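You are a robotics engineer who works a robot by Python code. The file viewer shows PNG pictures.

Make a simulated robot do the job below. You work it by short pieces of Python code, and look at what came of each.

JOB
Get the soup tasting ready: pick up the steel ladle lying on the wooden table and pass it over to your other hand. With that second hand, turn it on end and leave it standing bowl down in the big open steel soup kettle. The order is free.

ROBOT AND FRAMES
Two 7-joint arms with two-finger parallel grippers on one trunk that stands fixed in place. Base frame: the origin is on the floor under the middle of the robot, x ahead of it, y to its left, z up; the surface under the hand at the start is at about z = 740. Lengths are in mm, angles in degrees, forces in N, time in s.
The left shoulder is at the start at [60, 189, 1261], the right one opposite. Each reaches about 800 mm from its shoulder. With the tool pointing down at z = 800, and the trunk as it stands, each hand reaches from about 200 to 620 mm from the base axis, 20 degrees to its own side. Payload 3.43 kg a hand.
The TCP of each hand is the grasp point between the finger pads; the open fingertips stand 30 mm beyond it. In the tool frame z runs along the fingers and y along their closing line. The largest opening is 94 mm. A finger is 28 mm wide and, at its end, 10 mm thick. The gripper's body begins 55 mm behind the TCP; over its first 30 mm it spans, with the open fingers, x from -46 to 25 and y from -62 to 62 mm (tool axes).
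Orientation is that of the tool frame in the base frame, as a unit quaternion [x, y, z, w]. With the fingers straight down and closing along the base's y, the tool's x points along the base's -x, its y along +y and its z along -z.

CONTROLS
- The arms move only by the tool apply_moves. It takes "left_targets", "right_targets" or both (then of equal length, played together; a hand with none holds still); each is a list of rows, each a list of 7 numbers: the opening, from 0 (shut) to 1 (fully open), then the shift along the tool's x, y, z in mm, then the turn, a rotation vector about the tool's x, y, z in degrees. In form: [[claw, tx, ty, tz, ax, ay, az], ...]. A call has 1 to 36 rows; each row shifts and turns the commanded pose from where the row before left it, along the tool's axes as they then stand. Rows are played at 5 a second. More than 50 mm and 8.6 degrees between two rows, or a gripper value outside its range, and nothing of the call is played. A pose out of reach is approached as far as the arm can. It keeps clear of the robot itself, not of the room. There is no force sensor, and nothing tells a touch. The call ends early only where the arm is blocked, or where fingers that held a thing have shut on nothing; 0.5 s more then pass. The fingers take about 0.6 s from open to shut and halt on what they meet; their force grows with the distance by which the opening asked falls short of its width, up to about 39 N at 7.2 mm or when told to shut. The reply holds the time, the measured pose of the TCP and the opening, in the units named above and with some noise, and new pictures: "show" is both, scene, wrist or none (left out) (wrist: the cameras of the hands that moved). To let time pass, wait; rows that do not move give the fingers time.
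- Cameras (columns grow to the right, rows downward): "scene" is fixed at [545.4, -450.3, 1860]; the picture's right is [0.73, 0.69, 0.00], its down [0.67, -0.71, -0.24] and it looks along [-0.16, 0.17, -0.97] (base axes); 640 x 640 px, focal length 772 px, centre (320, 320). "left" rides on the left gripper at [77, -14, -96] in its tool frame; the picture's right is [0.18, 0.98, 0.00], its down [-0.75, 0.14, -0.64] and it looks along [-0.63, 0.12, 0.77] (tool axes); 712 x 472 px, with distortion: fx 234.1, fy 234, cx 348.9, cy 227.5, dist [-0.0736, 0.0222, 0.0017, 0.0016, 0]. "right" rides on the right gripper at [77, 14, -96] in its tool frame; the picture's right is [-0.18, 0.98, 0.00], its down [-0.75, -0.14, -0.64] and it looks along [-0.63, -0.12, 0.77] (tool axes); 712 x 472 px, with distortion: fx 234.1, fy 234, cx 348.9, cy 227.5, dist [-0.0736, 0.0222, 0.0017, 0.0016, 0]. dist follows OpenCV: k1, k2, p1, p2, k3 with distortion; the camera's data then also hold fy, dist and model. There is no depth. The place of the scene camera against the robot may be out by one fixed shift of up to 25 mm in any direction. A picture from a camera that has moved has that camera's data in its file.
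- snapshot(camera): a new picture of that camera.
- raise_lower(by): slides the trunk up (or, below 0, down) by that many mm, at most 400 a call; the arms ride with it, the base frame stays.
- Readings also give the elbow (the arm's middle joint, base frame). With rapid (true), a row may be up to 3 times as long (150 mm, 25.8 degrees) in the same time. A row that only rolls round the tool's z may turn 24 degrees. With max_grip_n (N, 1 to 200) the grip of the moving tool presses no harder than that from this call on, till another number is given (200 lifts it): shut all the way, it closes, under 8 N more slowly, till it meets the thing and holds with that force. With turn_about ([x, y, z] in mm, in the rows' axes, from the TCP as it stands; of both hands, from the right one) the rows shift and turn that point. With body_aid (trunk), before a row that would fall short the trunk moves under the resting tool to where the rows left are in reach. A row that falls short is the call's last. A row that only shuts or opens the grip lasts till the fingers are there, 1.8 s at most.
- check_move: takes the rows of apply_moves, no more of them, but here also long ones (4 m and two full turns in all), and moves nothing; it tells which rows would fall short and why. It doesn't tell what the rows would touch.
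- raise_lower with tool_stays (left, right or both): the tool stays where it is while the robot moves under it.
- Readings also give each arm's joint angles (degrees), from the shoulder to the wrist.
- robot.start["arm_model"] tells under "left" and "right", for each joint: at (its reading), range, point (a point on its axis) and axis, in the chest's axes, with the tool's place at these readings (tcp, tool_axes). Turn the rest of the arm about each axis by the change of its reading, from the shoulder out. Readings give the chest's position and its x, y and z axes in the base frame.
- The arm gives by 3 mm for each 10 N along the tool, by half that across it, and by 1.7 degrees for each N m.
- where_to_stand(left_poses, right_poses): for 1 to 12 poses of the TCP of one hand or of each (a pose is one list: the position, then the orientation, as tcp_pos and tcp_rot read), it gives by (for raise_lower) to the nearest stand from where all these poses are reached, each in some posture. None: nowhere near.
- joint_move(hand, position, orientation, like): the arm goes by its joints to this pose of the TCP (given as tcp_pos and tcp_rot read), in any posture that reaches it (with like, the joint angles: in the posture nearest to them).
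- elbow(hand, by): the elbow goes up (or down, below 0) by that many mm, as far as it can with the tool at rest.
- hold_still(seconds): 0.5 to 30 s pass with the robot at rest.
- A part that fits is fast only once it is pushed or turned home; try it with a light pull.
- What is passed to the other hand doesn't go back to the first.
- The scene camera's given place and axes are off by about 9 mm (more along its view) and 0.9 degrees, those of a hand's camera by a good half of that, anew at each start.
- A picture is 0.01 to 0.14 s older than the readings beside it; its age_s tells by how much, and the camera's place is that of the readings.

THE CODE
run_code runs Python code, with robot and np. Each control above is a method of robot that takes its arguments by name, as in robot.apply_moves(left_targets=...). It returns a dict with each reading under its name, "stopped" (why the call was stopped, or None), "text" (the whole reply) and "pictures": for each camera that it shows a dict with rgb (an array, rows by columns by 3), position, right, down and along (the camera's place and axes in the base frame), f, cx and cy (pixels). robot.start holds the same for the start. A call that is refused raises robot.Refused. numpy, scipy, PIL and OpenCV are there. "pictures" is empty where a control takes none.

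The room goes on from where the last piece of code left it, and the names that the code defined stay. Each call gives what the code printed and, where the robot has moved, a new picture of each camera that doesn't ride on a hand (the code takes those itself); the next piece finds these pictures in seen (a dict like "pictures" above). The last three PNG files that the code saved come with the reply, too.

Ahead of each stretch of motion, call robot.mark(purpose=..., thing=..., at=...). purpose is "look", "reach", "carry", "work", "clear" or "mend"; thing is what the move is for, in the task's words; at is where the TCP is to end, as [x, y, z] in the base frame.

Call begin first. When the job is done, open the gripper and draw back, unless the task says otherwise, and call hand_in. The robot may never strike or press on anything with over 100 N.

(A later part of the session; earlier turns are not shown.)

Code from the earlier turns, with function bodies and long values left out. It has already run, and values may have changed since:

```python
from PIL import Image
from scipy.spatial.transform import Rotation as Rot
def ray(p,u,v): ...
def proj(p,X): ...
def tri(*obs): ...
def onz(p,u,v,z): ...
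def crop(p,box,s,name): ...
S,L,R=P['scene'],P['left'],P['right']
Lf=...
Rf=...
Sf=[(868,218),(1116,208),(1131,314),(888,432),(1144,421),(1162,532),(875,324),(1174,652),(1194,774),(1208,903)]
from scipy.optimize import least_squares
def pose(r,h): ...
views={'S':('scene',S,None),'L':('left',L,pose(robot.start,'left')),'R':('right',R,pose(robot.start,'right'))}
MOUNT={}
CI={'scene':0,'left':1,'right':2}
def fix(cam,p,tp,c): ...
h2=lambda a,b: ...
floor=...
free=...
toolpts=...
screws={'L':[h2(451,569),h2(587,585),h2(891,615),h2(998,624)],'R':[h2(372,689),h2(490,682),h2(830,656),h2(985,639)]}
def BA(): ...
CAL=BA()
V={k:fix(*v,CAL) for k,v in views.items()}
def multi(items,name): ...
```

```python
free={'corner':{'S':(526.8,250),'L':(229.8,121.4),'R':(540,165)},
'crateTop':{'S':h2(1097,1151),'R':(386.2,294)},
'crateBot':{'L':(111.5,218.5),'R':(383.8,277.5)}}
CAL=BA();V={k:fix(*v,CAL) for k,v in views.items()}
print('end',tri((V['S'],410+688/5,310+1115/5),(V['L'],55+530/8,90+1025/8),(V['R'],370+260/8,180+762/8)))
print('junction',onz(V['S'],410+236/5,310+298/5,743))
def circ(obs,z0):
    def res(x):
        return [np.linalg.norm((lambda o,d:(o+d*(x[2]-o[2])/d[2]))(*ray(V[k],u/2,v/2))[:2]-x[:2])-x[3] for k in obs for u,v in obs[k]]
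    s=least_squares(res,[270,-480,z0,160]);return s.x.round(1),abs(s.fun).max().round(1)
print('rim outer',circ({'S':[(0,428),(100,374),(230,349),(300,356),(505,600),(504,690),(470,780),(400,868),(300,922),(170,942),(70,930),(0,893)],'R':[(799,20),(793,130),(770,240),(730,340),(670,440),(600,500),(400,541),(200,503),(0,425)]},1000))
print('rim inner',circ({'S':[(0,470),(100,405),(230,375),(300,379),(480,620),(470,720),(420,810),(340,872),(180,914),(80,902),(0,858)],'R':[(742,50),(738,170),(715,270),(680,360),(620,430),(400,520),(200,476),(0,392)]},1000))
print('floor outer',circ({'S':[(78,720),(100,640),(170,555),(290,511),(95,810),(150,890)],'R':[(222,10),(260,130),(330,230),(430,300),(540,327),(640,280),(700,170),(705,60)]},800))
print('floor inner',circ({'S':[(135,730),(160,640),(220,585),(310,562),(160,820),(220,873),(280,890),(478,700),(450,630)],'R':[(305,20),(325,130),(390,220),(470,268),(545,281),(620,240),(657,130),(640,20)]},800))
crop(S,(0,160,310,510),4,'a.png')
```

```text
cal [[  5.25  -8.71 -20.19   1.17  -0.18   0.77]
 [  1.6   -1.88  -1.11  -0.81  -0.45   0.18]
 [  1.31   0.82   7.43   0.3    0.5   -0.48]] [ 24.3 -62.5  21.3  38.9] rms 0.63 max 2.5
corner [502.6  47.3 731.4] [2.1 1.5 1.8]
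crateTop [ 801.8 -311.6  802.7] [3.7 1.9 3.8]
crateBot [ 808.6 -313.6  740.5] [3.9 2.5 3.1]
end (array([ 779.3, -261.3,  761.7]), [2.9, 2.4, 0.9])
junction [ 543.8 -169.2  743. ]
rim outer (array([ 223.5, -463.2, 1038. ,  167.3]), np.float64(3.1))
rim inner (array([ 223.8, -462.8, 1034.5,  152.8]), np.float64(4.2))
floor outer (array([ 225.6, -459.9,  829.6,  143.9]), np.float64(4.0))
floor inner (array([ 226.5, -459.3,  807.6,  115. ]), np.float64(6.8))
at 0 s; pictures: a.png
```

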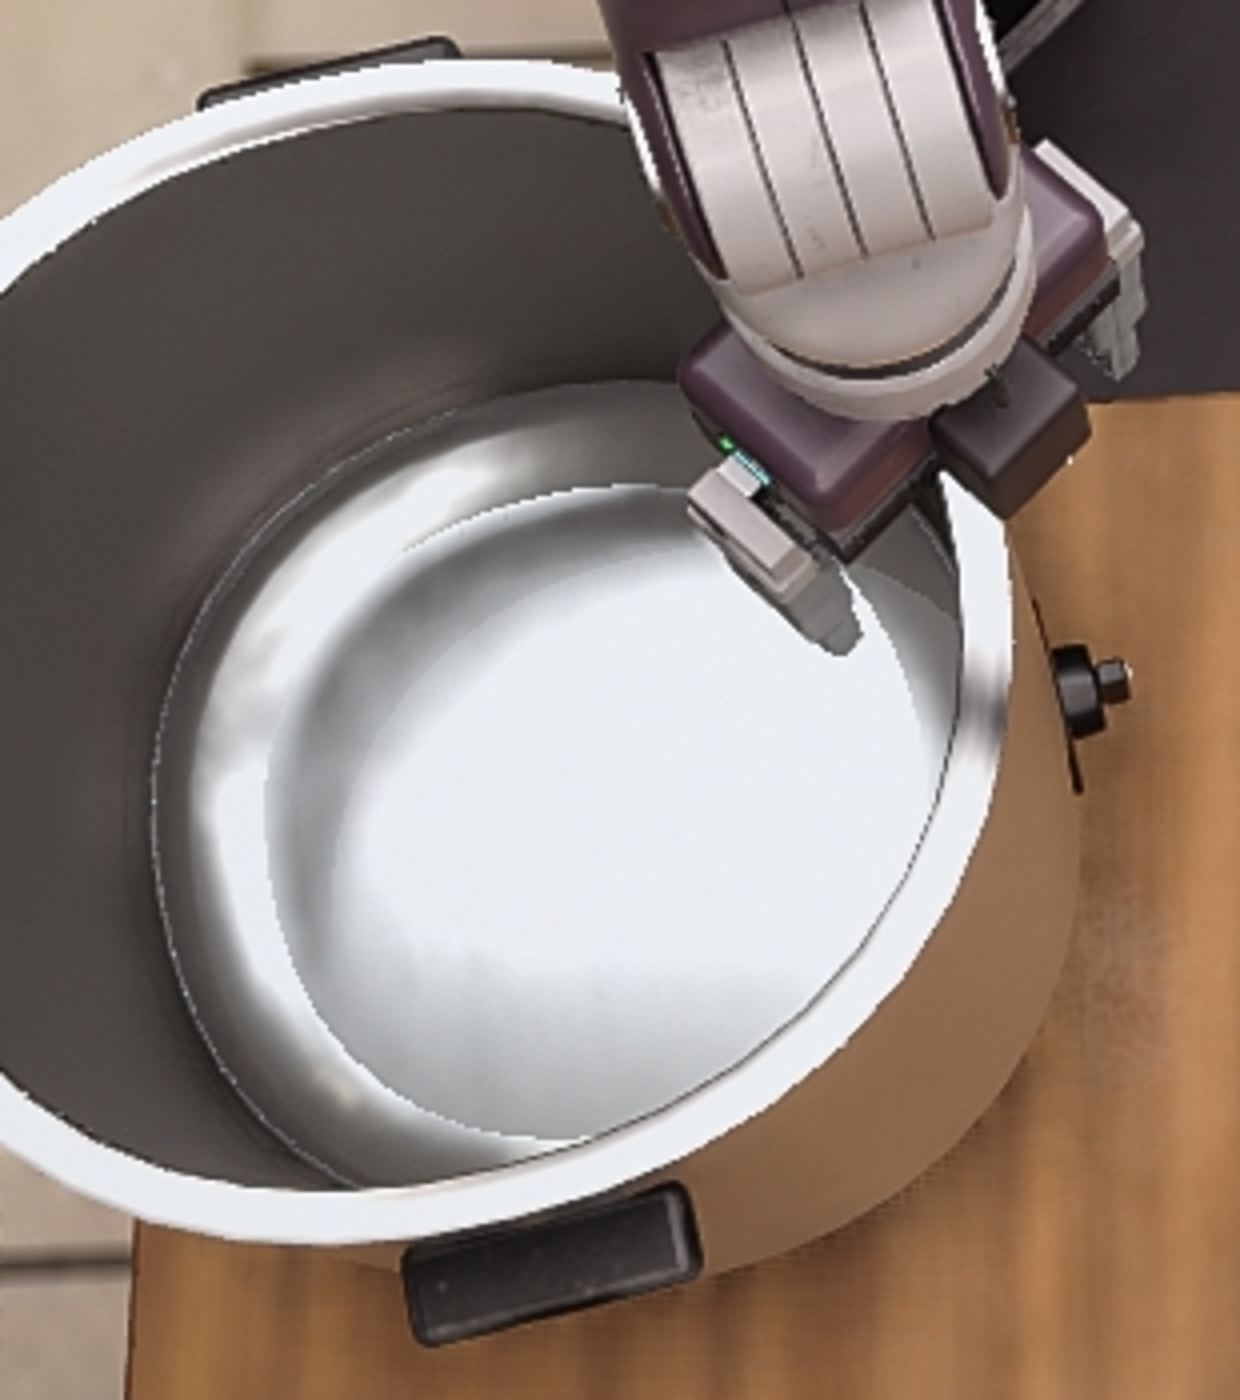

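```python
AM=robot.start['arm_model']
def fk(h,q,cz=1259.8,allp=False):
    m=AM[h];Rm=np.eye(3);t=np.zeros(3);pts=[]
    for i in range(7):
        a=np.array(m['axis'][i]);a=a/np.linalg.norm(a);p=np.array(m['point'][i])
        pts.append(Rm@p+t)
        Ri=Rot.from_rotvec(a*(q[i]-m['at'][i]),degrees=True).as_matrix()
        t=t+Rm@(p-Ri@p);Rm=Rm@Ri
    off=np.array([3,-0.6,cz-1])
    T=Rm@np.array(m['tcp'])+t+off;RR=Rm@np.array(m['tool_axes']).T
    return (T,RR,np.array(pts)+off) if allp else (T,RR)
def ik(h,T,RR,q0,cz):
    rg=np.array(AM[h]['range']);q0=np.clip(q0,rg[:,0]+.01,rg[:,1]-.01)
    def res(q):
        t,Rm=fk(h,q,cz);return np.r_[t-T,3*Rot.from_matrix(Rm@RR.T).as_rotvec(degrees=True),0.02*(q-q0)]
    s=least_squares(res,q0,bounds=(rg[:,0],rg[:,1]));return s.x,np.linalg.norm(s.fun[:6])
def Rt(yaw,tilt):
    # tool pointing down, tipped by tilt toward heading yaw; camera side trails
    return (Rot.from_euler('z',yaw,degrees=True)*Rot.from_euler('y',180-tilt,degrees=True)).as_matrix()
def Q(Rm): return Rot.from_matrix(Rm).as_quat()
def row(A,B,g): return [float(g)]+list(map(float,A[1].T@(B[0]-A[0])))+list(map(float,Rot.from_matrix(A[1].T@B[1]).as_rotvec(degrees=True)))
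def chain(ps,g): return [row(ps[i],ps[i+1],g[i] if hasattr(g,'__len__') else g) for i in range(len(ps)-1)]
J=np.array([543.8,-169.2]);E=np.array([779.3,-261.3]);hd=(E-J)/np.linalg.norm(E-J);yaw0=np.degrees(np.arctan2(hd[1],hd[0]));ZT=738
def gpose(s,tilt,clear=1.5):
    Rm=Rt(yaw0,tilt);tip=np.r_[J+s*hd,ZT+clear+14*np.sin(np.radians(tilt))];return tip-30*Rm[:,2],Rm
L0=pose(robot.start,'left');R0=pose(robot.start,'right')
up=lambda A,dz:(A[0]+[0,0,dz],A[1])
for s,tilt in[(55,16),(55,18),(55,20),(55,22)]:
    G=gpose(s,tilt)
    print(s,tilt,G[0].round(),robot.where_to_stand(left_poses=[list(map(float,np.r_[G[0],Q(G[1])]))])['text'])
    for low in(200,250):
        print('  ',low,robot.check_move(left_targets=chain([L0,up(G,low+60),up(G,low)],.5))['text'])
```

```text
55 16 [ 587. -186.  772.] by: None
   200 left hand would fall short: row 2 (row 2: joint 6 at its end (1 is at the shoulder); short by 50.0 mm and 0.0 degrees; no clear posture reaches the last pose from here; it does with the tool turned by [-11.0, -28.0, 0.0] degrees about the base axes; with body_aid the robot looks for a place from which the rows are in reach)
   250 left hand would fall short: row 1, 2 (row 1: joint 6 at its end (1 is at the shoulder); short by 18.0 mm and 1.0 degrees; no clear posture reaches the last pose from here; it does with the tool turned by [-5.0, -14.0, 0.0] degrees about the base axes; with body_aid the robot looks for a place from which the rows are in reach)
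55 18 [ 586. -186.  772.] by: None
   200 every row is in reach
   250 every row is in reach
55 20 [ 585. -185.  772.] by: None
   200 every row is in reach
   250 every row is in reach
55 22 [ 585. -185.  773.] by: None
   200 every row is in reach
   250 every row is in reach
at 0 s; pictures: scene
```

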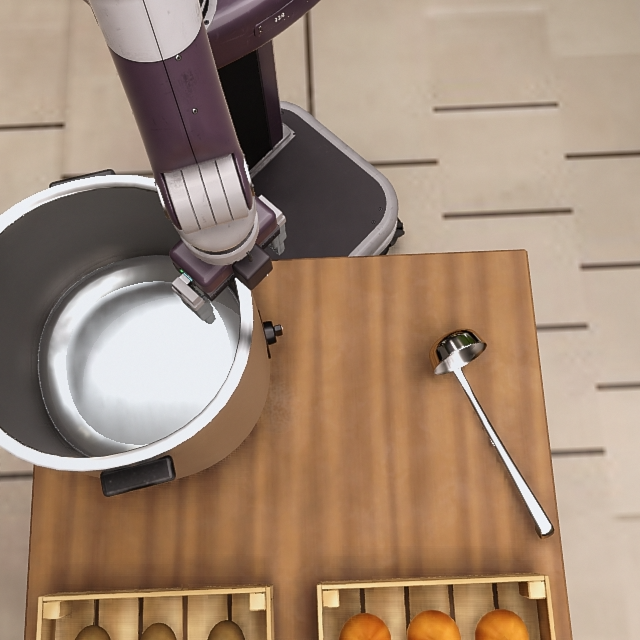

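```python
qL=np.array(robot.start['left_joint angles']);qR=np.array(robot.start['right_joint angles'])
for s,tilt in[(55,18),(55,20),(55,22),(55,24),(55,26),(55,30),(45,20),(45,22)]:
    G=gpose(s,tilt)
    for low in(120,170,220):
        q,e=ik('left',*G,[-35,70,0,40,0,45,0],1260-low);print(s,tilt,low,q.round(),round(e,1), 'wristdist',np.linalg.norm(G[0]-205*G[1][:,2]-[61.5,188.4,1260-low]).round())
    print(robot.where_to_stand(left_poses=[list(map(float,np.r_[G[0],Q(G[1])]))])['text'])
for s,tilt in[(70,0),(70,5),(70,12)]:
    G=gpose(s,tilt)
    for low in(0,60,120):
        q,e=ik('right',*G,[0,70,0,40,0,45,0],1260-low);print('R',s,tilt,low,q.round(),round(e,1))
    print(robot.where_to_stand(right_poses=[list(map(float,np.r_[G[0],Q(G[1])]))])['text'])
```

```text
55 18 120 [-37. 107. -12.  20.  -6.  46.  19.] 10.2 wristdist 608.0
55 18 170 [-37. 102. -12.  20.  -6.  53.  18.] 1.4 wristdist 596.0
55 18 220 [-37.  85.  -3.  30.  -6.  50.  19.] 0.0 wristdist 588.0
by: None
55 20 120 [-37. 107. -12.  20.  -7.  45.  20.] 5.6 wristdist 602.0
55 20 170 [-37.  91.  -3.  28.  -8.  45.  20.] 0.0 wristdist 589.0
55 20 220 [-37.  80.   1.  35.  -8.  44.  20.] 0.0 wristdist 581.0
by: None
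55 22 120 [-37. 107. -12.  20.  -8.  44.  21.] 1.1 wristdist 596.0
55 22 170 [-37.  86.   2.  33. -10.  38.  22.] 0.0 wristdist 583.0
55 22 220 [-37.  77.   4.  39.  -9.  39.  22.] 0.0 wristdist 574.0
by: None
55 24 120 [-38.  97.  -1.  26. -11.  36.  24.] 0.0 wristdist 590.0
55 24 170 [-38.  82.   6.  36. -12.  34.  25.] 0.0 wristdist 576.0
55 24 220 [-38.  74.   7.  42. -11.  35.  24.] 0.0 wristdist 567.0
by: -300.0
55 26 120 [-38.  92.   4.  29. -14.  31.  27.] 0.0 wristdist 584.0
55 26 170 [-38.  79.   9.  38. -15.  29.  28.] 0.0 wristdist 570.0
55 26 220 [-38.  71.  10.  44. -14.  31.  27.] 0.0 wristdist 560.0
by: -300.0
55 30 120 [-38.  84.  16.  29. -21.  24.  34.] 0.0 wristdist 573.0
55 30 170 [-38.  73.  19.  37. -22.  23.  35.] 0.0 wristdist 558.0
55 30 220 [-38.  65.  18.  45. -21.  24.  34.] 0.0 wristdist 548.0
by: -300.0
45 20 120 [-38. 101.  -6.  23.  -8.  43.  21.] 0.0 wristdist 593.0
45 20 170 [-38.  84.   3.  35.  -9.  39.  22.] 0.0 wristdist 580.0
45 20 220 [-38.  75.   5.  41.  -8.  40.  22.] 0.0 wristdist 571.0
by: None
45 22 120 [-38.  94.   1.  29. -10.  36.  24.] 0.0 wristdist 586.0
45 22 170 [-38.  81.   6.  38. -11.  34.  24.] 0.0 wristdist 573.0
45 22 220 [-38.  72.   7.  44. -10.  36.  24.] 0.0 wristdist 564.0
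by: -300.0
R 70 0 0 [  1. 118. -12.  20.   0.  51.  21.] 16.2
R 70 0 60 [  1. 106. -10.  28.   0.  55.  21.] 0.2
R 70 0 120 [ 1. 85.  5. 40.  0. 50. 21.] 0.0
by: -200.0
R 70 5 0 [ -0. 118. -12.  20.  -2.  48.  23.] 4.5
R 70 5 60 [-0. 92.  6. 37. -3. 41. 24.] 0.0
R 70 5 120 [-0. 78. 10. 48. -3. 40. 24.] 0.0
by: -300.0
R 70 12 0 [ -1. 100.   8.  32.  -9.  30.  30.] 0.0
R 70 12 60 [ -1.  82.  16.  44. -10.  27.  31.] 0.0
R 70 12 120 [ -1.  70.  18.  54. -10.  27.  31.] 0.0
by: -300.0
at 0 s; pictures: scene
```

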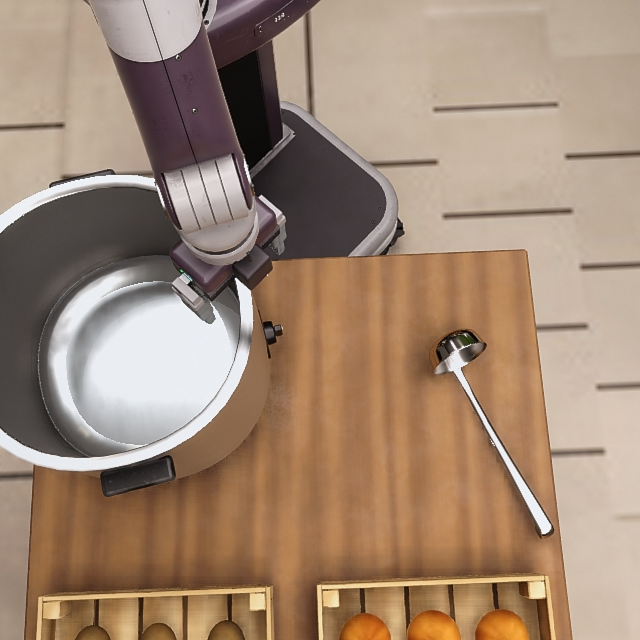

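```python
KC=np.array([224,-462.])
def ladle(org,yaw,slope):
    # columns: h (bowl to end), b, n (bowl side)
    return np.array(org,float),(Rot.from_euler('z',yaw,degrees=True)*Rot.from_euler('y',-slope,degrees=True)).as_matrix()
mul=lambda A,B:(A[0]+A[1]@B[0],A[1]@B[1])
inv=lambda A:(-A[1].T@A[0],A[1].T)
LD0=ladle(np.r_[J,ZT+3],yaw0,5)
G=gpose(58,21);LinLD=mul(inv(LD0),G)
def rgrasp(sr,al,d=19):
    Rm=Rt(180,90-al);return np.array([sr,0,0])+(d-30)*Rm[:,2],Rm
def ladle_at(p,s,yaw,slope):
    A=ladle([0,0,0],yaw,slope);return np.array(p,float)-s*A[1][:,0],A[1]
out=[]
for al in(40,48):
  for yaw in(-85,-95,-105,-115):
    for x in(370,410,450):
      for y in(-150,-100):
        for dz in(-230,-280):
            LD=ladle_at([x,y,1260+dz],232,yaw,5)
            ql,el=ik('left',*mul(LD,LinLD),[-15,30,20,95,-30,35,100],1260)
            qr,er=ik('right',*mul(LD,rgrasp(232,al)),[10,10,35,110,60,40,0],1260)
            out.append((max(ql[5],qr[5])+el+er,al,yaw,x,y,dz,ql.round(),qr.round()))
for al in(40,48):
  for yaw in(-85,-95,-105,-115):
    for o in sorted([o for o in out if o[1]==al and o[2]==yaw],key=lambda o:o[0])[:2]:print(round(o[0]),*o[1:])
for wall in(-60,-90,-105,-120,-135):
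    w=np.r_[KC+158*np.array([np.cos(np.radians(wall)),np.sin(np.radians(wall))]),1066]
    T=mul(ladle_at(w,232,wall,77),rgrasp(232,42))
    print(wall,T[0].round(),[ (lambda r:(r[0].round(),round(r[1],1)))(ik('right',*T,[60,10,25,110,-40,25,0],cz)) for cz in(1270,1320)])
```

```text
53 40 -85 370 -100 -280 [ -6.  24.  39. 111. -97. -21.  19.] [  11.   18.   71.   72.   59.   53. -157.]
54 40 -85 410 -100 -280 [  -6.   34.   26.  109. -108.  -22.   30.] [  10.   28.   61.   69.   57.   54. -153.]
50 40 -95 370 -100 -280 [  -6.   35.   24.  110. -117.  -24.   29.] [  12.    9.   82.   70.   66.   50. -156.]
51 40 -95 410 -100 -280 [  -5.   41.   18.  104. -128.  -27.   41.] [  11.   19.   72.   67.   65.   51. -152.]
47 40 -105 370 -100 -280 [  -6.   42.   18.  103. -134.  -30.   39.] [  12.   -1.   94.   68.   74.   47. -153.]
47 40 -105 410 -100 -280 [  -5.   47.   15.   94. -142.  -35.   47.] [  11.   10.   84.   65.   73.   47. -150.]
44 40 -115 370 -100 -280 [  -8.   47.   15.   93. -146.  -37.   43.] [  11.   -5.   95.   75.   88.   43. -158.]
44 40 -115 410 -100 -280 [  -7.   53.   11.   83. -150.  -43.   48.] [  10.   -0.   95.   63.   82.   44. -148.]
46 48 -85 370 -100 -280 [ -6.  24.  39. 111. -97. -21.  19.] [   7.   12.   73.   74.   56.   45. -151.]
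47 48 -85 410 -100 -280 [  -6.   34.   26.  109. -108.  -22.   30.] [   6.   22.   63.   71.   54.   47. -147.]
43 48 -95 370 -100 -280 [  -6.   35.   24.  110. -117.  -24.   29.] [   8.    3.   84.   72.   62.   43. -148.]
44 48 -95 410 -100 -280 [  -5.   41.   18.  104. -128.  -27.   41.] [   7.   14.   73.   69.   61.   44. -144.]
40 48 -105 370 -100 -280 [  -6.   42.   18.  103. -134.  -30.   39.] [   8.   -7.   95.   69.   68.   40. -143.]
40 48 -105 410 -100 -280 [  -5.   47.   15.   94. -142.  -35.   47.] [   7.    5.   85.   66.   67.   40. -140.]
35 48 -115 370 -100 -280 [  -8.   47.   15.   93. -146.  -37.   43.] [   6.  -10.   95.   76.   81.   35. -147.]
36 48 -115 410 -100 -280 [  -7.   53.   11.   83. -150.  -43.   48.] [   6.   -4.   95.   64.   74.   36. -136.]
-60 [ 300. -594. 1076.] [(array([  59.,   21.,   35.,   94., -110.,    0.,  -69.]), np.float64(0.0)), (array([  59.,   17.,   59.,   75., -110.,    0.,  -69.]), np.float64(0.0))]
-90 [ 224. -615. 1076.] [(array([ 63.,  27.,  24., 104., -95.,  13., -61.]), np.float64(0.0)), (array([  63.,   26.,   40.,   91., -109.,   13.,  -47.]), np.float64(0.0))]
-105 [ 184. -609. 1076.] [(array([ 65.,  26.,  24., 106., -87.,  18., -57.]), np.float64(0.0)), (array([  65.,   28.,   36.,   96., -100.,   18.,  -43.]), np.float64(0.0))]
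-120 [ 148. -594. 1076.] [(array([ 67.,  25.,  24., 108., -80.,  23., -52.]), np.float64(0.0)), (array([ 67.,  28.,  34., 100., -92.,  23., -39.]), np.float64(0.0))]
-135 [ 116. -570. 1076.] [(array([ 68.,  23.,  26., 110., -73.,  28., -45.]), np.float64(0.0)), (array([ 68.,  28.,  34., 103., -84.,  27., -33.]), np.float64(0.0))]
at 0 s; pictures: none, as the robot has not moved
```

```python
from scipy.interpolate import CubicSpline,PchipInterpolator
from scipy.spatial.transform import RotationSpline,Slerp
def curve(ps):
    w=[max(np.linalg.norm(b[0]-a[0])/45,np.degrees(Rot.from_matrix(a[1].T@b[1]).magnitude())/7.7,1e-3) for a,b in zip(ps,ps[1:])]
    u=np.r_[0,np.cumsum(w)]
    f=CubicSpline(u,[p[0] for p in ps],bc_type='natural')
    mid=ps[len(ps)//2][1]
    if len(ps)==2: g=Slerp(u,Rot.from_matrix([p[1] for p in ps]));gr=lambda t:g(min(t,u[-1])).as_matrix()
    else:
        g=CubicSpline(u,[Rot.from_matrix(mid.T@p[1]).as_rotvec() for p in ps],bc_type='natural');gr=lambda t:mid@Rot.from_rotvec(g(t)).as_matrix()
    return (lambda s:(f(s*u[-1]),gr(s*u[-1]))),u[-1]
def prof(n,r=3):
    v=np.array([min(1,(i+.7)/r,(n-i-.3)/r) for i in range(n)]);return np.r_[0,np.cumsum(v)]/v.sum()
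def path(ps,n=None,speed=.85):
    c,T=curve(ps)
    if n is None:n=int(np.ceil(T/speed+2.6))
    return [c(s) for s in prof(n)]
def rows(pp,g0,g1=None):
    n=len(pp)-1;g1=g0 if g1 is None else g1
    rr=chain(pp,np.linspace(g0,g1,n+1)[1:]);a=np.array(rr)
    assert np.linalg.norm(a[:,1:4],axis=1).max()<50 and np.linalg.norm(a[:,4:],axis=1).max()<8.6,(np.linalg.norm(a[:,1:4],axis=1).max(),np.linalg.norm(a[:,4:],axis=1).max())
    return rr
def along(A,d): return A[0]+d*A[1][:,2],A[1]
def show(r):
    for k,v in r.items():
        if k not in('pictures','text','chest axes'):print(k,v)
HOV=up(along(G,-65),220)
RW=(np.array([410,-322,1105.]),Rt(8,35))
pl=path([L0,HOV]);pr=path([R0,RW],len(pl)-1)
print(len(pl),robot.check_move(left_targets=rows(pl,1,.5)+[row(HOV,up(G,220),.5)],right_targets=rows(pr,1,.6)+[row(RW,up(RW,220),.6)])['text'])
q=qR
for cz in(1260,1180,1100,1040):
    q,e=ik('right',*RW,q,cz);print(cz,q.round(),round(e,1),fk('right',q,cz,True)[2][2:6].round().tolist())
for uv in[(220,67),(245,55),(272,39),(300,16),(320,0)]:print(uv,[onz(V['S'],*uv,z)[:2] for z in(950,1050,1150)])
```

```text
17 every row is in reach
1260 [  33.  -18.   71.   94.   77.   23. -111.] 0.1 [[20.0, -163.0, 1410.0], [144.0, -242.0, 1479.0], [208.0, -284.0, 1426.0], [294.0, -338.0, 1273.0]]
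1180 [ 33. -18.  50. 104.  57.  27. -89.] 0.0 [[20.0, -163.0, 1330.0], [116.0, -225.0, 1446.0], [187.0, -270.0, 1407.0], [294.0, -338.0, 1273.0]]
1100 [ 33. -18.  35. 106.  40.  36. -69.] 0.0 [[20.0, -163.0, 1250.0], [87.0, -206.0, 1392.0], [164.0, -255.0, 1374.0], [294.0, -338.0, 1273.0]]
1040 [ 33. -18.  28. 102.  32.  45. -59.] 0.0 [[20.0, -163.0, 1190.0], [71.0, -196.0, 1341.0], [150.0, -246.0, 1341.0], [294.0, -338.0, 1273.0]]
(220, 67) [array([  57.3, -124.4]), array([ 112.7, -162. ]), array([ 168.2, -199.6])]
(245, 55) [array([ 69. , -89.5]), array([ 123.1, -131. ]), array([ 177.3, -172.6])]
(272, 39) [array([ 78.6, -48.1]), array([131.7, -94.3]), array([ 184.7, -140.5])]
(300, 16) [array([82. ,  2.6]), array([134.7, -49.3]), array([ 187.4, -101.2])]
(320, 0) [array([84.9, 38.8]), array([137.3, -17.1]), array([189.6, -73.1])]
at 0 s; pictures: scene
```

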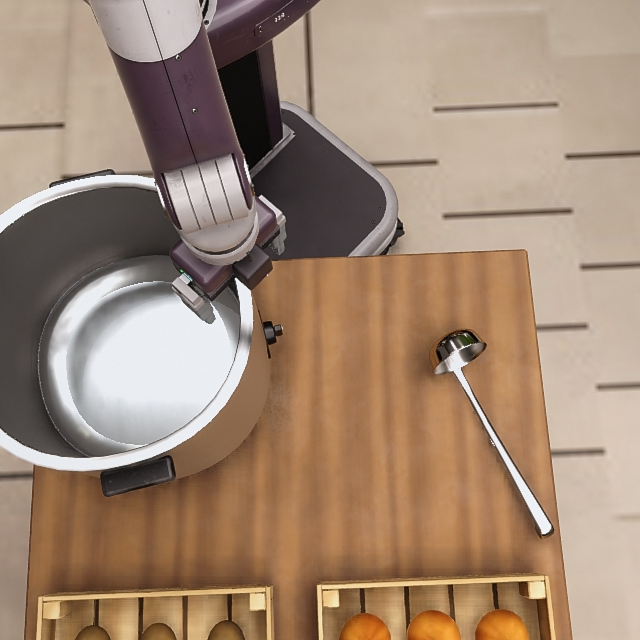

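```python
RW=(np.array([428,-322,1103.]),Rt(8,35))
pl=path([L0,HOV]);pr=path([R0,RW],len(pl)-1)
robot.mark(purpose='reach',thing='steel ladle',at=[float(v) for v in G[0].round()])
r=robot.apply_moves(left_targets=rows(pl,1,.5),right_targets=rows(pr,1,.6),show='both');show(r)
def addviews(r,tag):
    for c,p in r['pictures'].items():
        k=c[0].upper()+tag;views[k]=(c,p,None if c=='scene' else pose(r,c));V[k]=fix(*views[k],CAL)
def snap(tag,cams=('scene','left','right')):
    for c in cams:
        r=robot.snapshot(camera=c)
        if 'left_tcp_pos' not in r: r={**last,'pictures':r['pictures']}
        addviews(r,tag)
        im=Image.fromarray(r['pictures'][c]['rgb']);im.resize((im.width*2,im.height*2),Image.LANCZOS).save(c+'.png')
    return r
last=r;rs=snap('1');print(rs.keys())
```

```text
stopped None
time_s 4.5
left_tcp_pos [564.2, -176.8, 1053.5]
left_tcp_rot [0.182, 0.966, -0.031, 0.179]
left_gripper_width 47.3
left_joint angles [-37.9, 62.3, 6.5, 52.6, -9.7, 38.7, 23.1]
left_elbow [297.1, 6.7, 1359.3]
right_tcp_pos [425.5, -321.8, 1105.3]
right_tcp_rot [-0.065, 0.951, 0.022, 0.3]
right_gripper_width 56.0
right_joint angles [30.8, -13.5, 67.1, 93.1, 78.0, 21.5, -110.4]
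right_elbow [152.9, -248.6, 1481.4]
left joints allow a turn about the tool's z of [190.0, -150.0]
right joints allow a turn about the tool's z of [330.0, -70.0]
trunk travel left (down, up) [-833.0, 157.0]
chest position [2.7, -1.2, 1260.0]
dict_keys(['stopped', 'text', 'time_s', 'left_tcp_pos', 'left_tcp_rot', 'left_gripper_width', 'left_joint angles', 'left_elbow', 'right_tcp_pos', 'right_tcp_rot', 'right_gripper_width', 'right_joint angles', 'right_elbow', "left joints allow a turn about the tool's z of", "right joints allow a turn about the tool's z of", 'trunk travel left (down, up)', 'chest position', 'chest axes', 'pictures'])
at 4 s; pictures: scene, scene.png, left.png, right.png
```

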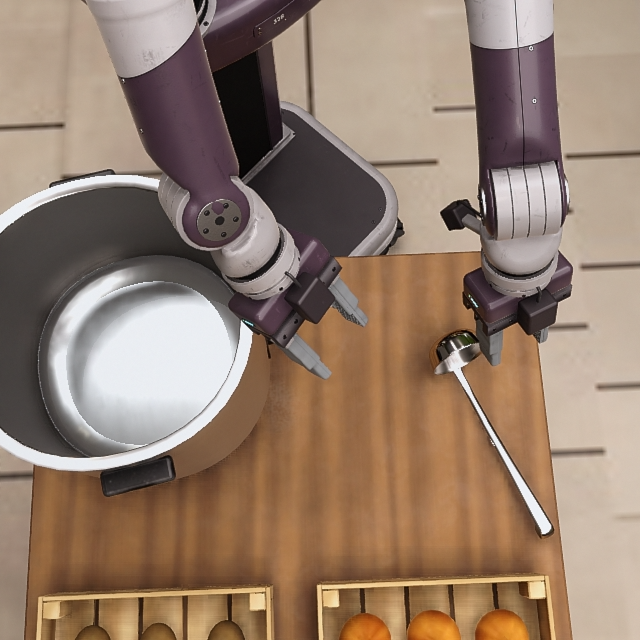

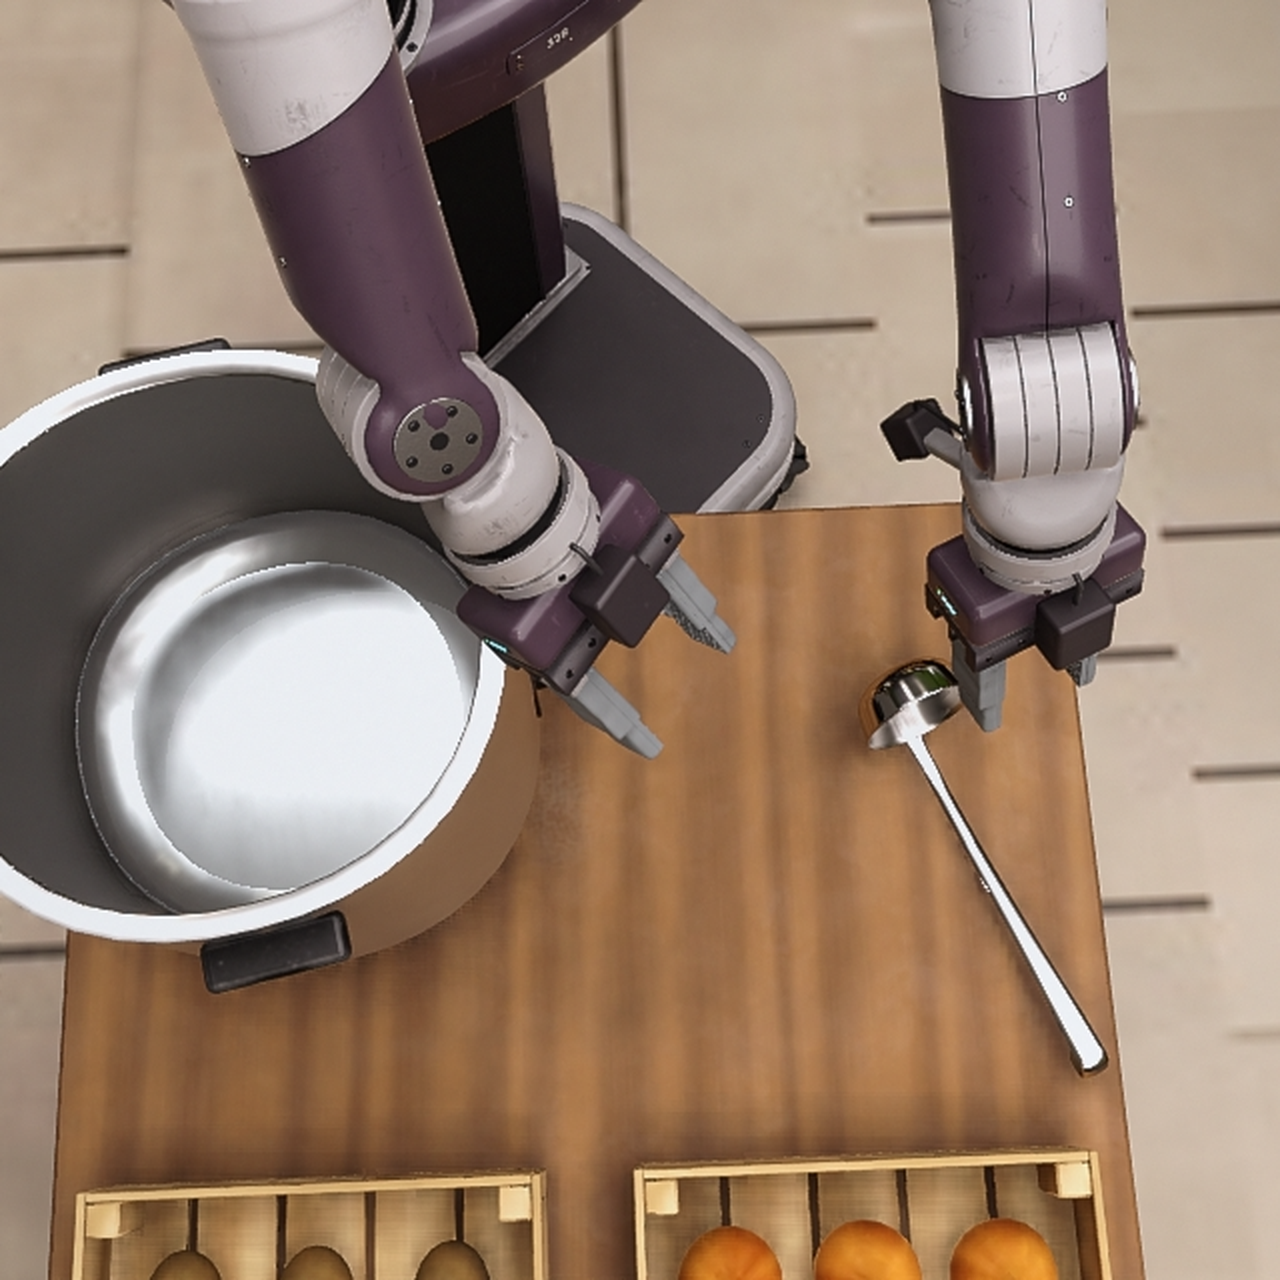

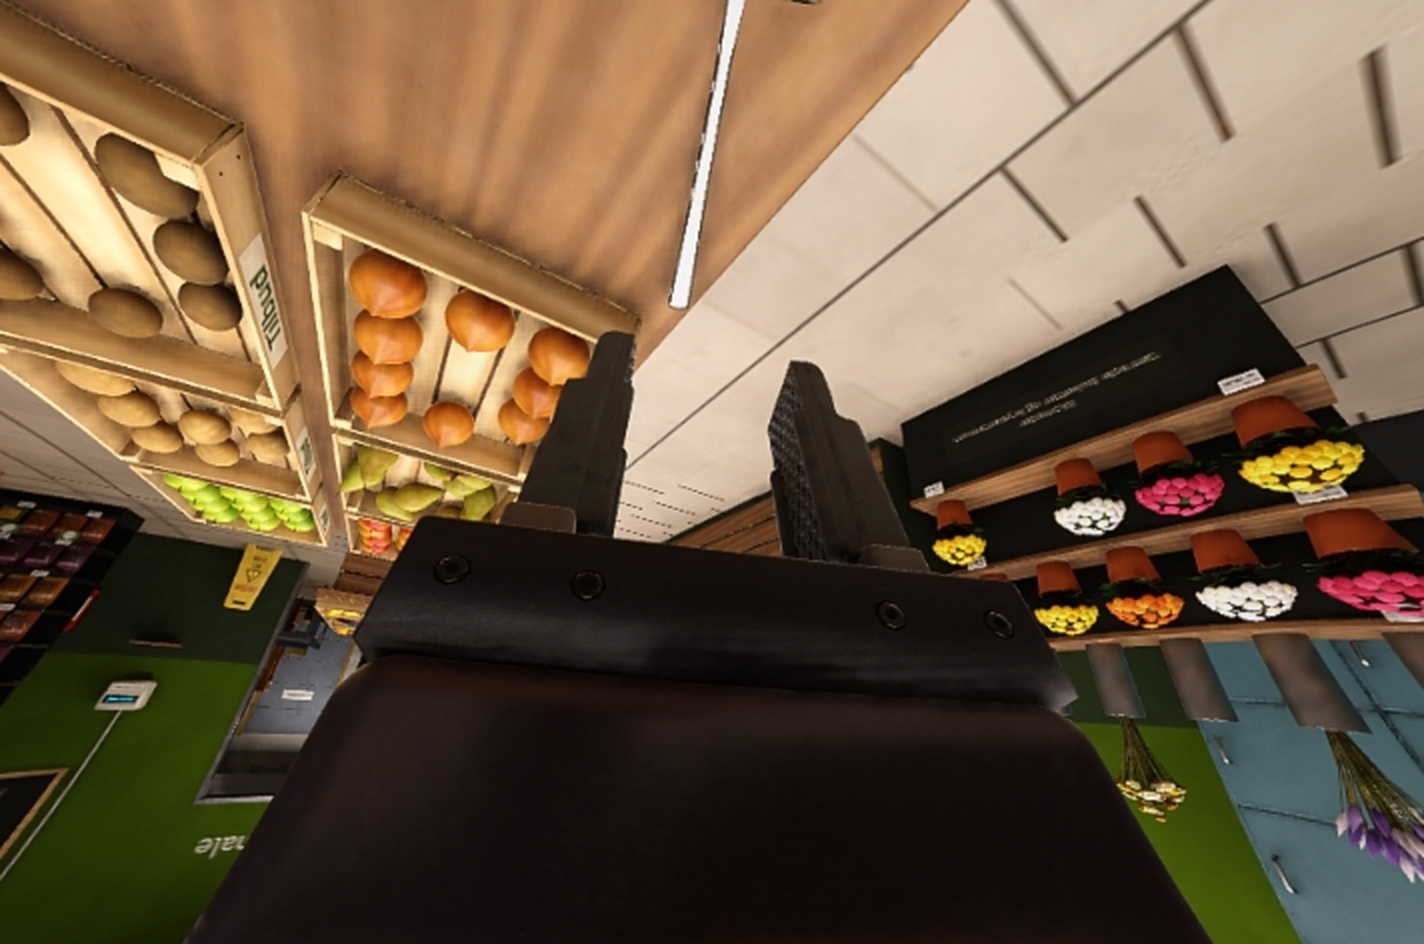

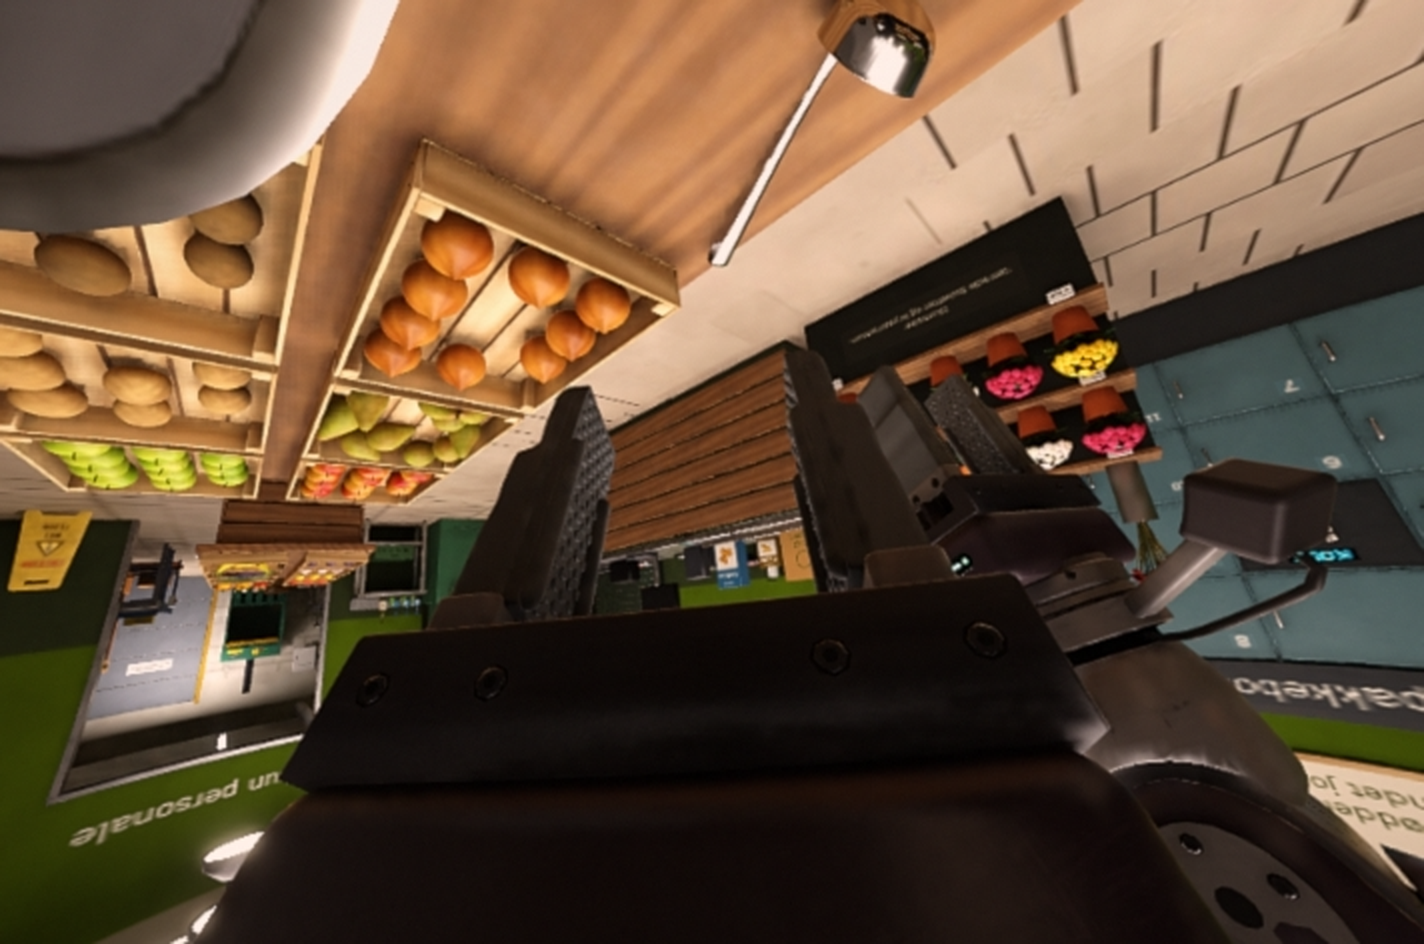

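```python
def addfloor(k,F):
    for f in F:
        X=onz(V[k],*h2(*f),0)[:2];best=None
        for fl in floor:
            k0=list(fl)[0];d=np.linalg.norm(onz(V[k0],*fl[k0],0)[:2]-X)
            if d<45:best=fl;dd=d
        if best is None: floor.append({k:h2(*f)})
        else: best[k]=h2(*f);print(k,f,round(dd,1))
addfloor('L1',[(1229,138),(1139,198),(1183,265),(1063,240),(1270,226),(1372,55),(1388,163)])
addfloor('R1',[(926,118),(953,167),(1013,135),(1031,193),(1065,18),(1074,92),(1159,42),(1154,129),(1237,87)])
free['crateTop']['R1']=h2(680,303);free['crateBot']['R1']=h2(677,268);free['crateBot']['L1']=h2(640,314)
free['c2top']={'S':h2(635,1166),'L1':h2(303,211),'R1':h2(409,185)}
free['c2bot']={'L1':h2(337,170),'R1':h2(421,137)}
free['k2top']={'S':h2(546,1172),'L1':h2(202,165)}
CAL=BA();V={k:fix(*v,CAL) for k,v in views.items()}
print('end',tri((V['S'],410+688/5,310+1115/5),(V['L'],55+530/8,90+1025/8),(V['R'],370+260/8,180+762/8),(V['L1'],*h2(679,305)),(V['R1'],*h2(720,262))))
crop(V['L1'],(310,0,430,170),7,'a.png');crop(V['R1'],(335,0,485,150),8,'b.png')
```

```text
L1 (1229, 138) 5.4
L1 (1063, 240) 6.0
R1 (953, 167) 10.1
R1 (1013, 135) 12.2
R1 (1031, 193) 5.3
R1 (1074, 92) 9.2
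R1 (1159, 42) 6.6
R1 (1154, 129) 12.7
cal [[ 10.83  -9.48 -11.38   1.26  -0.41   0.79]
 [  1.45  -2.1   -1.56  -0.71  -0.39   0.18]
 [  1.13   0.97   7.01   0.47   0.48  -0.46]] [ 23.8 -62.5  21.5  39.2] rms 0.73 max 3.1
corner [502.5  48.  731.3] [1.4 1.4 1.7]
crateTop [ 806.6 -311.8  796.5] [2.8 1.3 2.8]
crateBot [ 806.3 -312.6  740.7] [2.9 1.6 2.4]
c2top [ 594.3 -521.   801.7] [1.8 1.9 2.3]
c2bot [ 597.6 -521.7  743.1] [2.  2.1 2.8]
k2top [ 552.7 -562.3  801.3] [1.5 2.1 2.2]
end (array([ 780.7, -261.4,  760. ]), [2.7, 1.5, 1.6, 1.2, 2.3])
at 4 s; pictures: a.png, b.png
```

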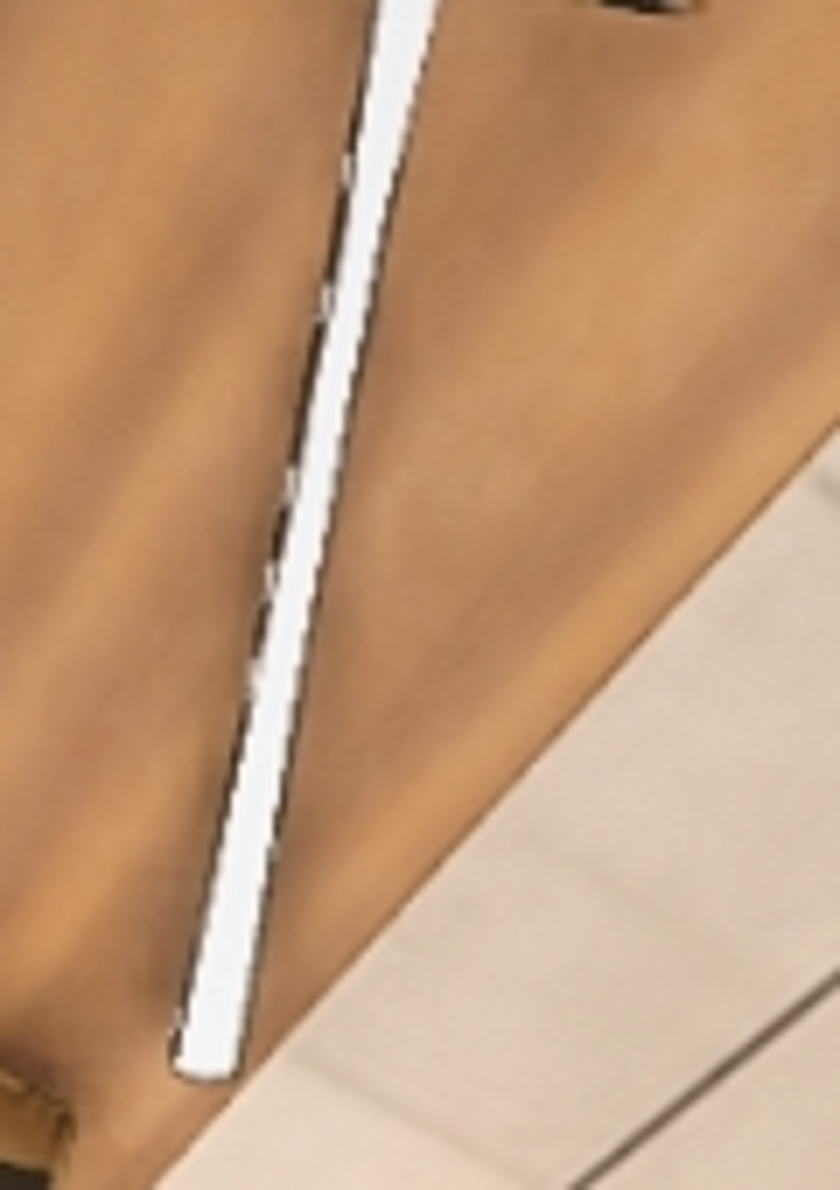

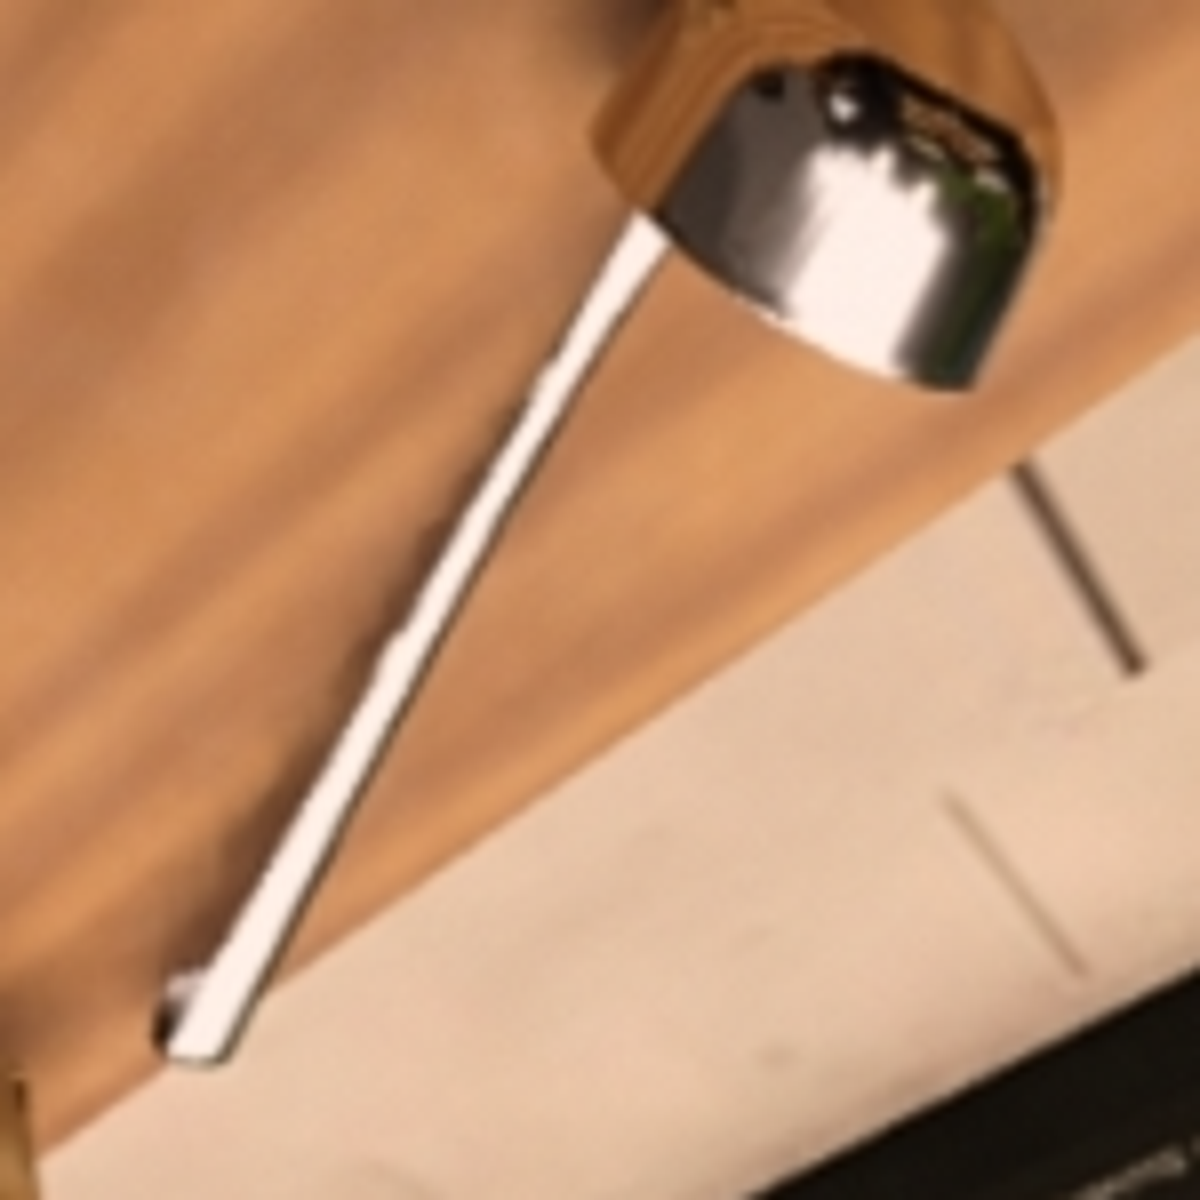

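```python
cl={'S':[(410+a/5,310+b/5) for a,b in[(245,320),(296,420),(372,560),(460,720),(560,895),(665,1075)]],
'L':[(55+a/8,90+b/8) for a,b in[(561,460),(557,600),(548,750),(535,900),(531,1000)]],
'R':[(370+a/8,180+b/8) for a,b in[(455,322),(400,440),(335,585),(270,730)]],
'L1':[(310+a/7,b/7) for a,b in[(406,10),(368,200),(328,400),(290,600),(255,800),(215,1030)]],
'R1':[(335+a/8,b/8) for a,b in[(645,240),(550,400),(432,600),(325,800),(215,1020)]]}
def fitline(keys):
    def res(x):
        a=np.r_[J+x[0]*np.array([-hd[1],hd[0]]),x[1]];b=np.r_[E+x[2]*np.array([-hd[1],hd[0]]),x[3]];u=(b-a)/np.linalg.norm(b-a);o_=[]
        for k in keys:
            for uv in cl[k]:
                o,d=ray(V[k],*uv);n=np.cross(u,d);o_.append((o-a)@n/np.linalg.norm(n)/(0.3+np.linalg.norm(o-(a+b)/2)/600))
        return o_
    s=least_squares(res,[0,742,0,760]);print(keys,s.x.round(1),s.fun.round(1));return s.x
x=fitline(list(cl))
print('junction',onz(V['S'],410+236/5,310+298/5,x[1]),'top',onz(V['S'],410+232/5,310+203/5,823))
cur=pose(rs,'left');curR=pose(rs,'right')
print(robot.check_move(left_targets=[row(cur,up(G,220),.5)]*1,right_targets=[row(curR,up(curR,220),.6)])['text'])
```

```text
['S', 'L', 'R', 'L1', 'R1'] [  0.9 736.6  -0.2 759. ] [-0.  -0.7 -1.  -1.3 -1.2 -0.8  0.6  1.1  1.   0.2  0.3 -1.  -1.2 -0.8 -0.2  0.1 -0.3 -0.8 -1.  -0.6  0.   2.4  1.4  0.1  0.5  2.6]
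junction [ 544.8 -167.7  736.6] top [ 527.9 -171.   823. ]
every row is in reach
at 4 s; pictures: scene
```

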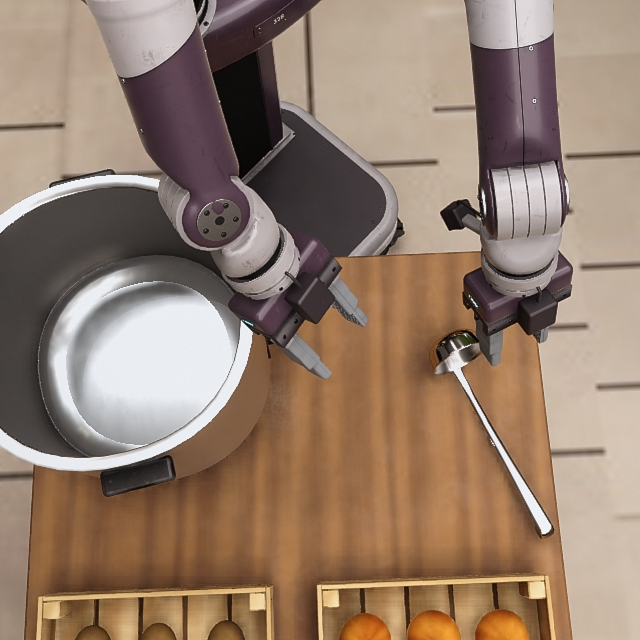

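```python
robot.mark(purpose='reach',thing='steel ladle',at=[float(v) for v in G[0].round()])
r=robot.raise_lower(by=-225,tool_stays='right');show(r)
last=r;rs=snap('2')
```

```text
stopped None
time_s 7.2
left_tcp_pos [564.8, -177.1, 1007.2]
left_tcp_rot [0.182, 0.966, -0.031, 0.179]
left_gripper_width 47.3
left_joint angles [-37.9, 62.2, 11.6, 48.1, -9.8, 38.3, 23.2]
left_elbow [297.6, 1.6, 1313.1]
right_tcp_pos [425.8, -322.3, 1105.5]
right_tcp_rot [-0.065, 0.951, 0.022, 0.3]
right_gripper_width 56.0
right_joint angles [30.8, -14.7, 60.2, 97.2, 68.4, 22.7, -100.0]
right_elbow [142.4, -239.3, 1468.1]
right hand out of reach, approached as far as the arm can row 1
trunk travel left (down, up) [-801.0, 189.0]
chest position [2.7, 0.1, 1228.6]
at 7 s; pictures: scene, scene.png, left.png, right.png
```

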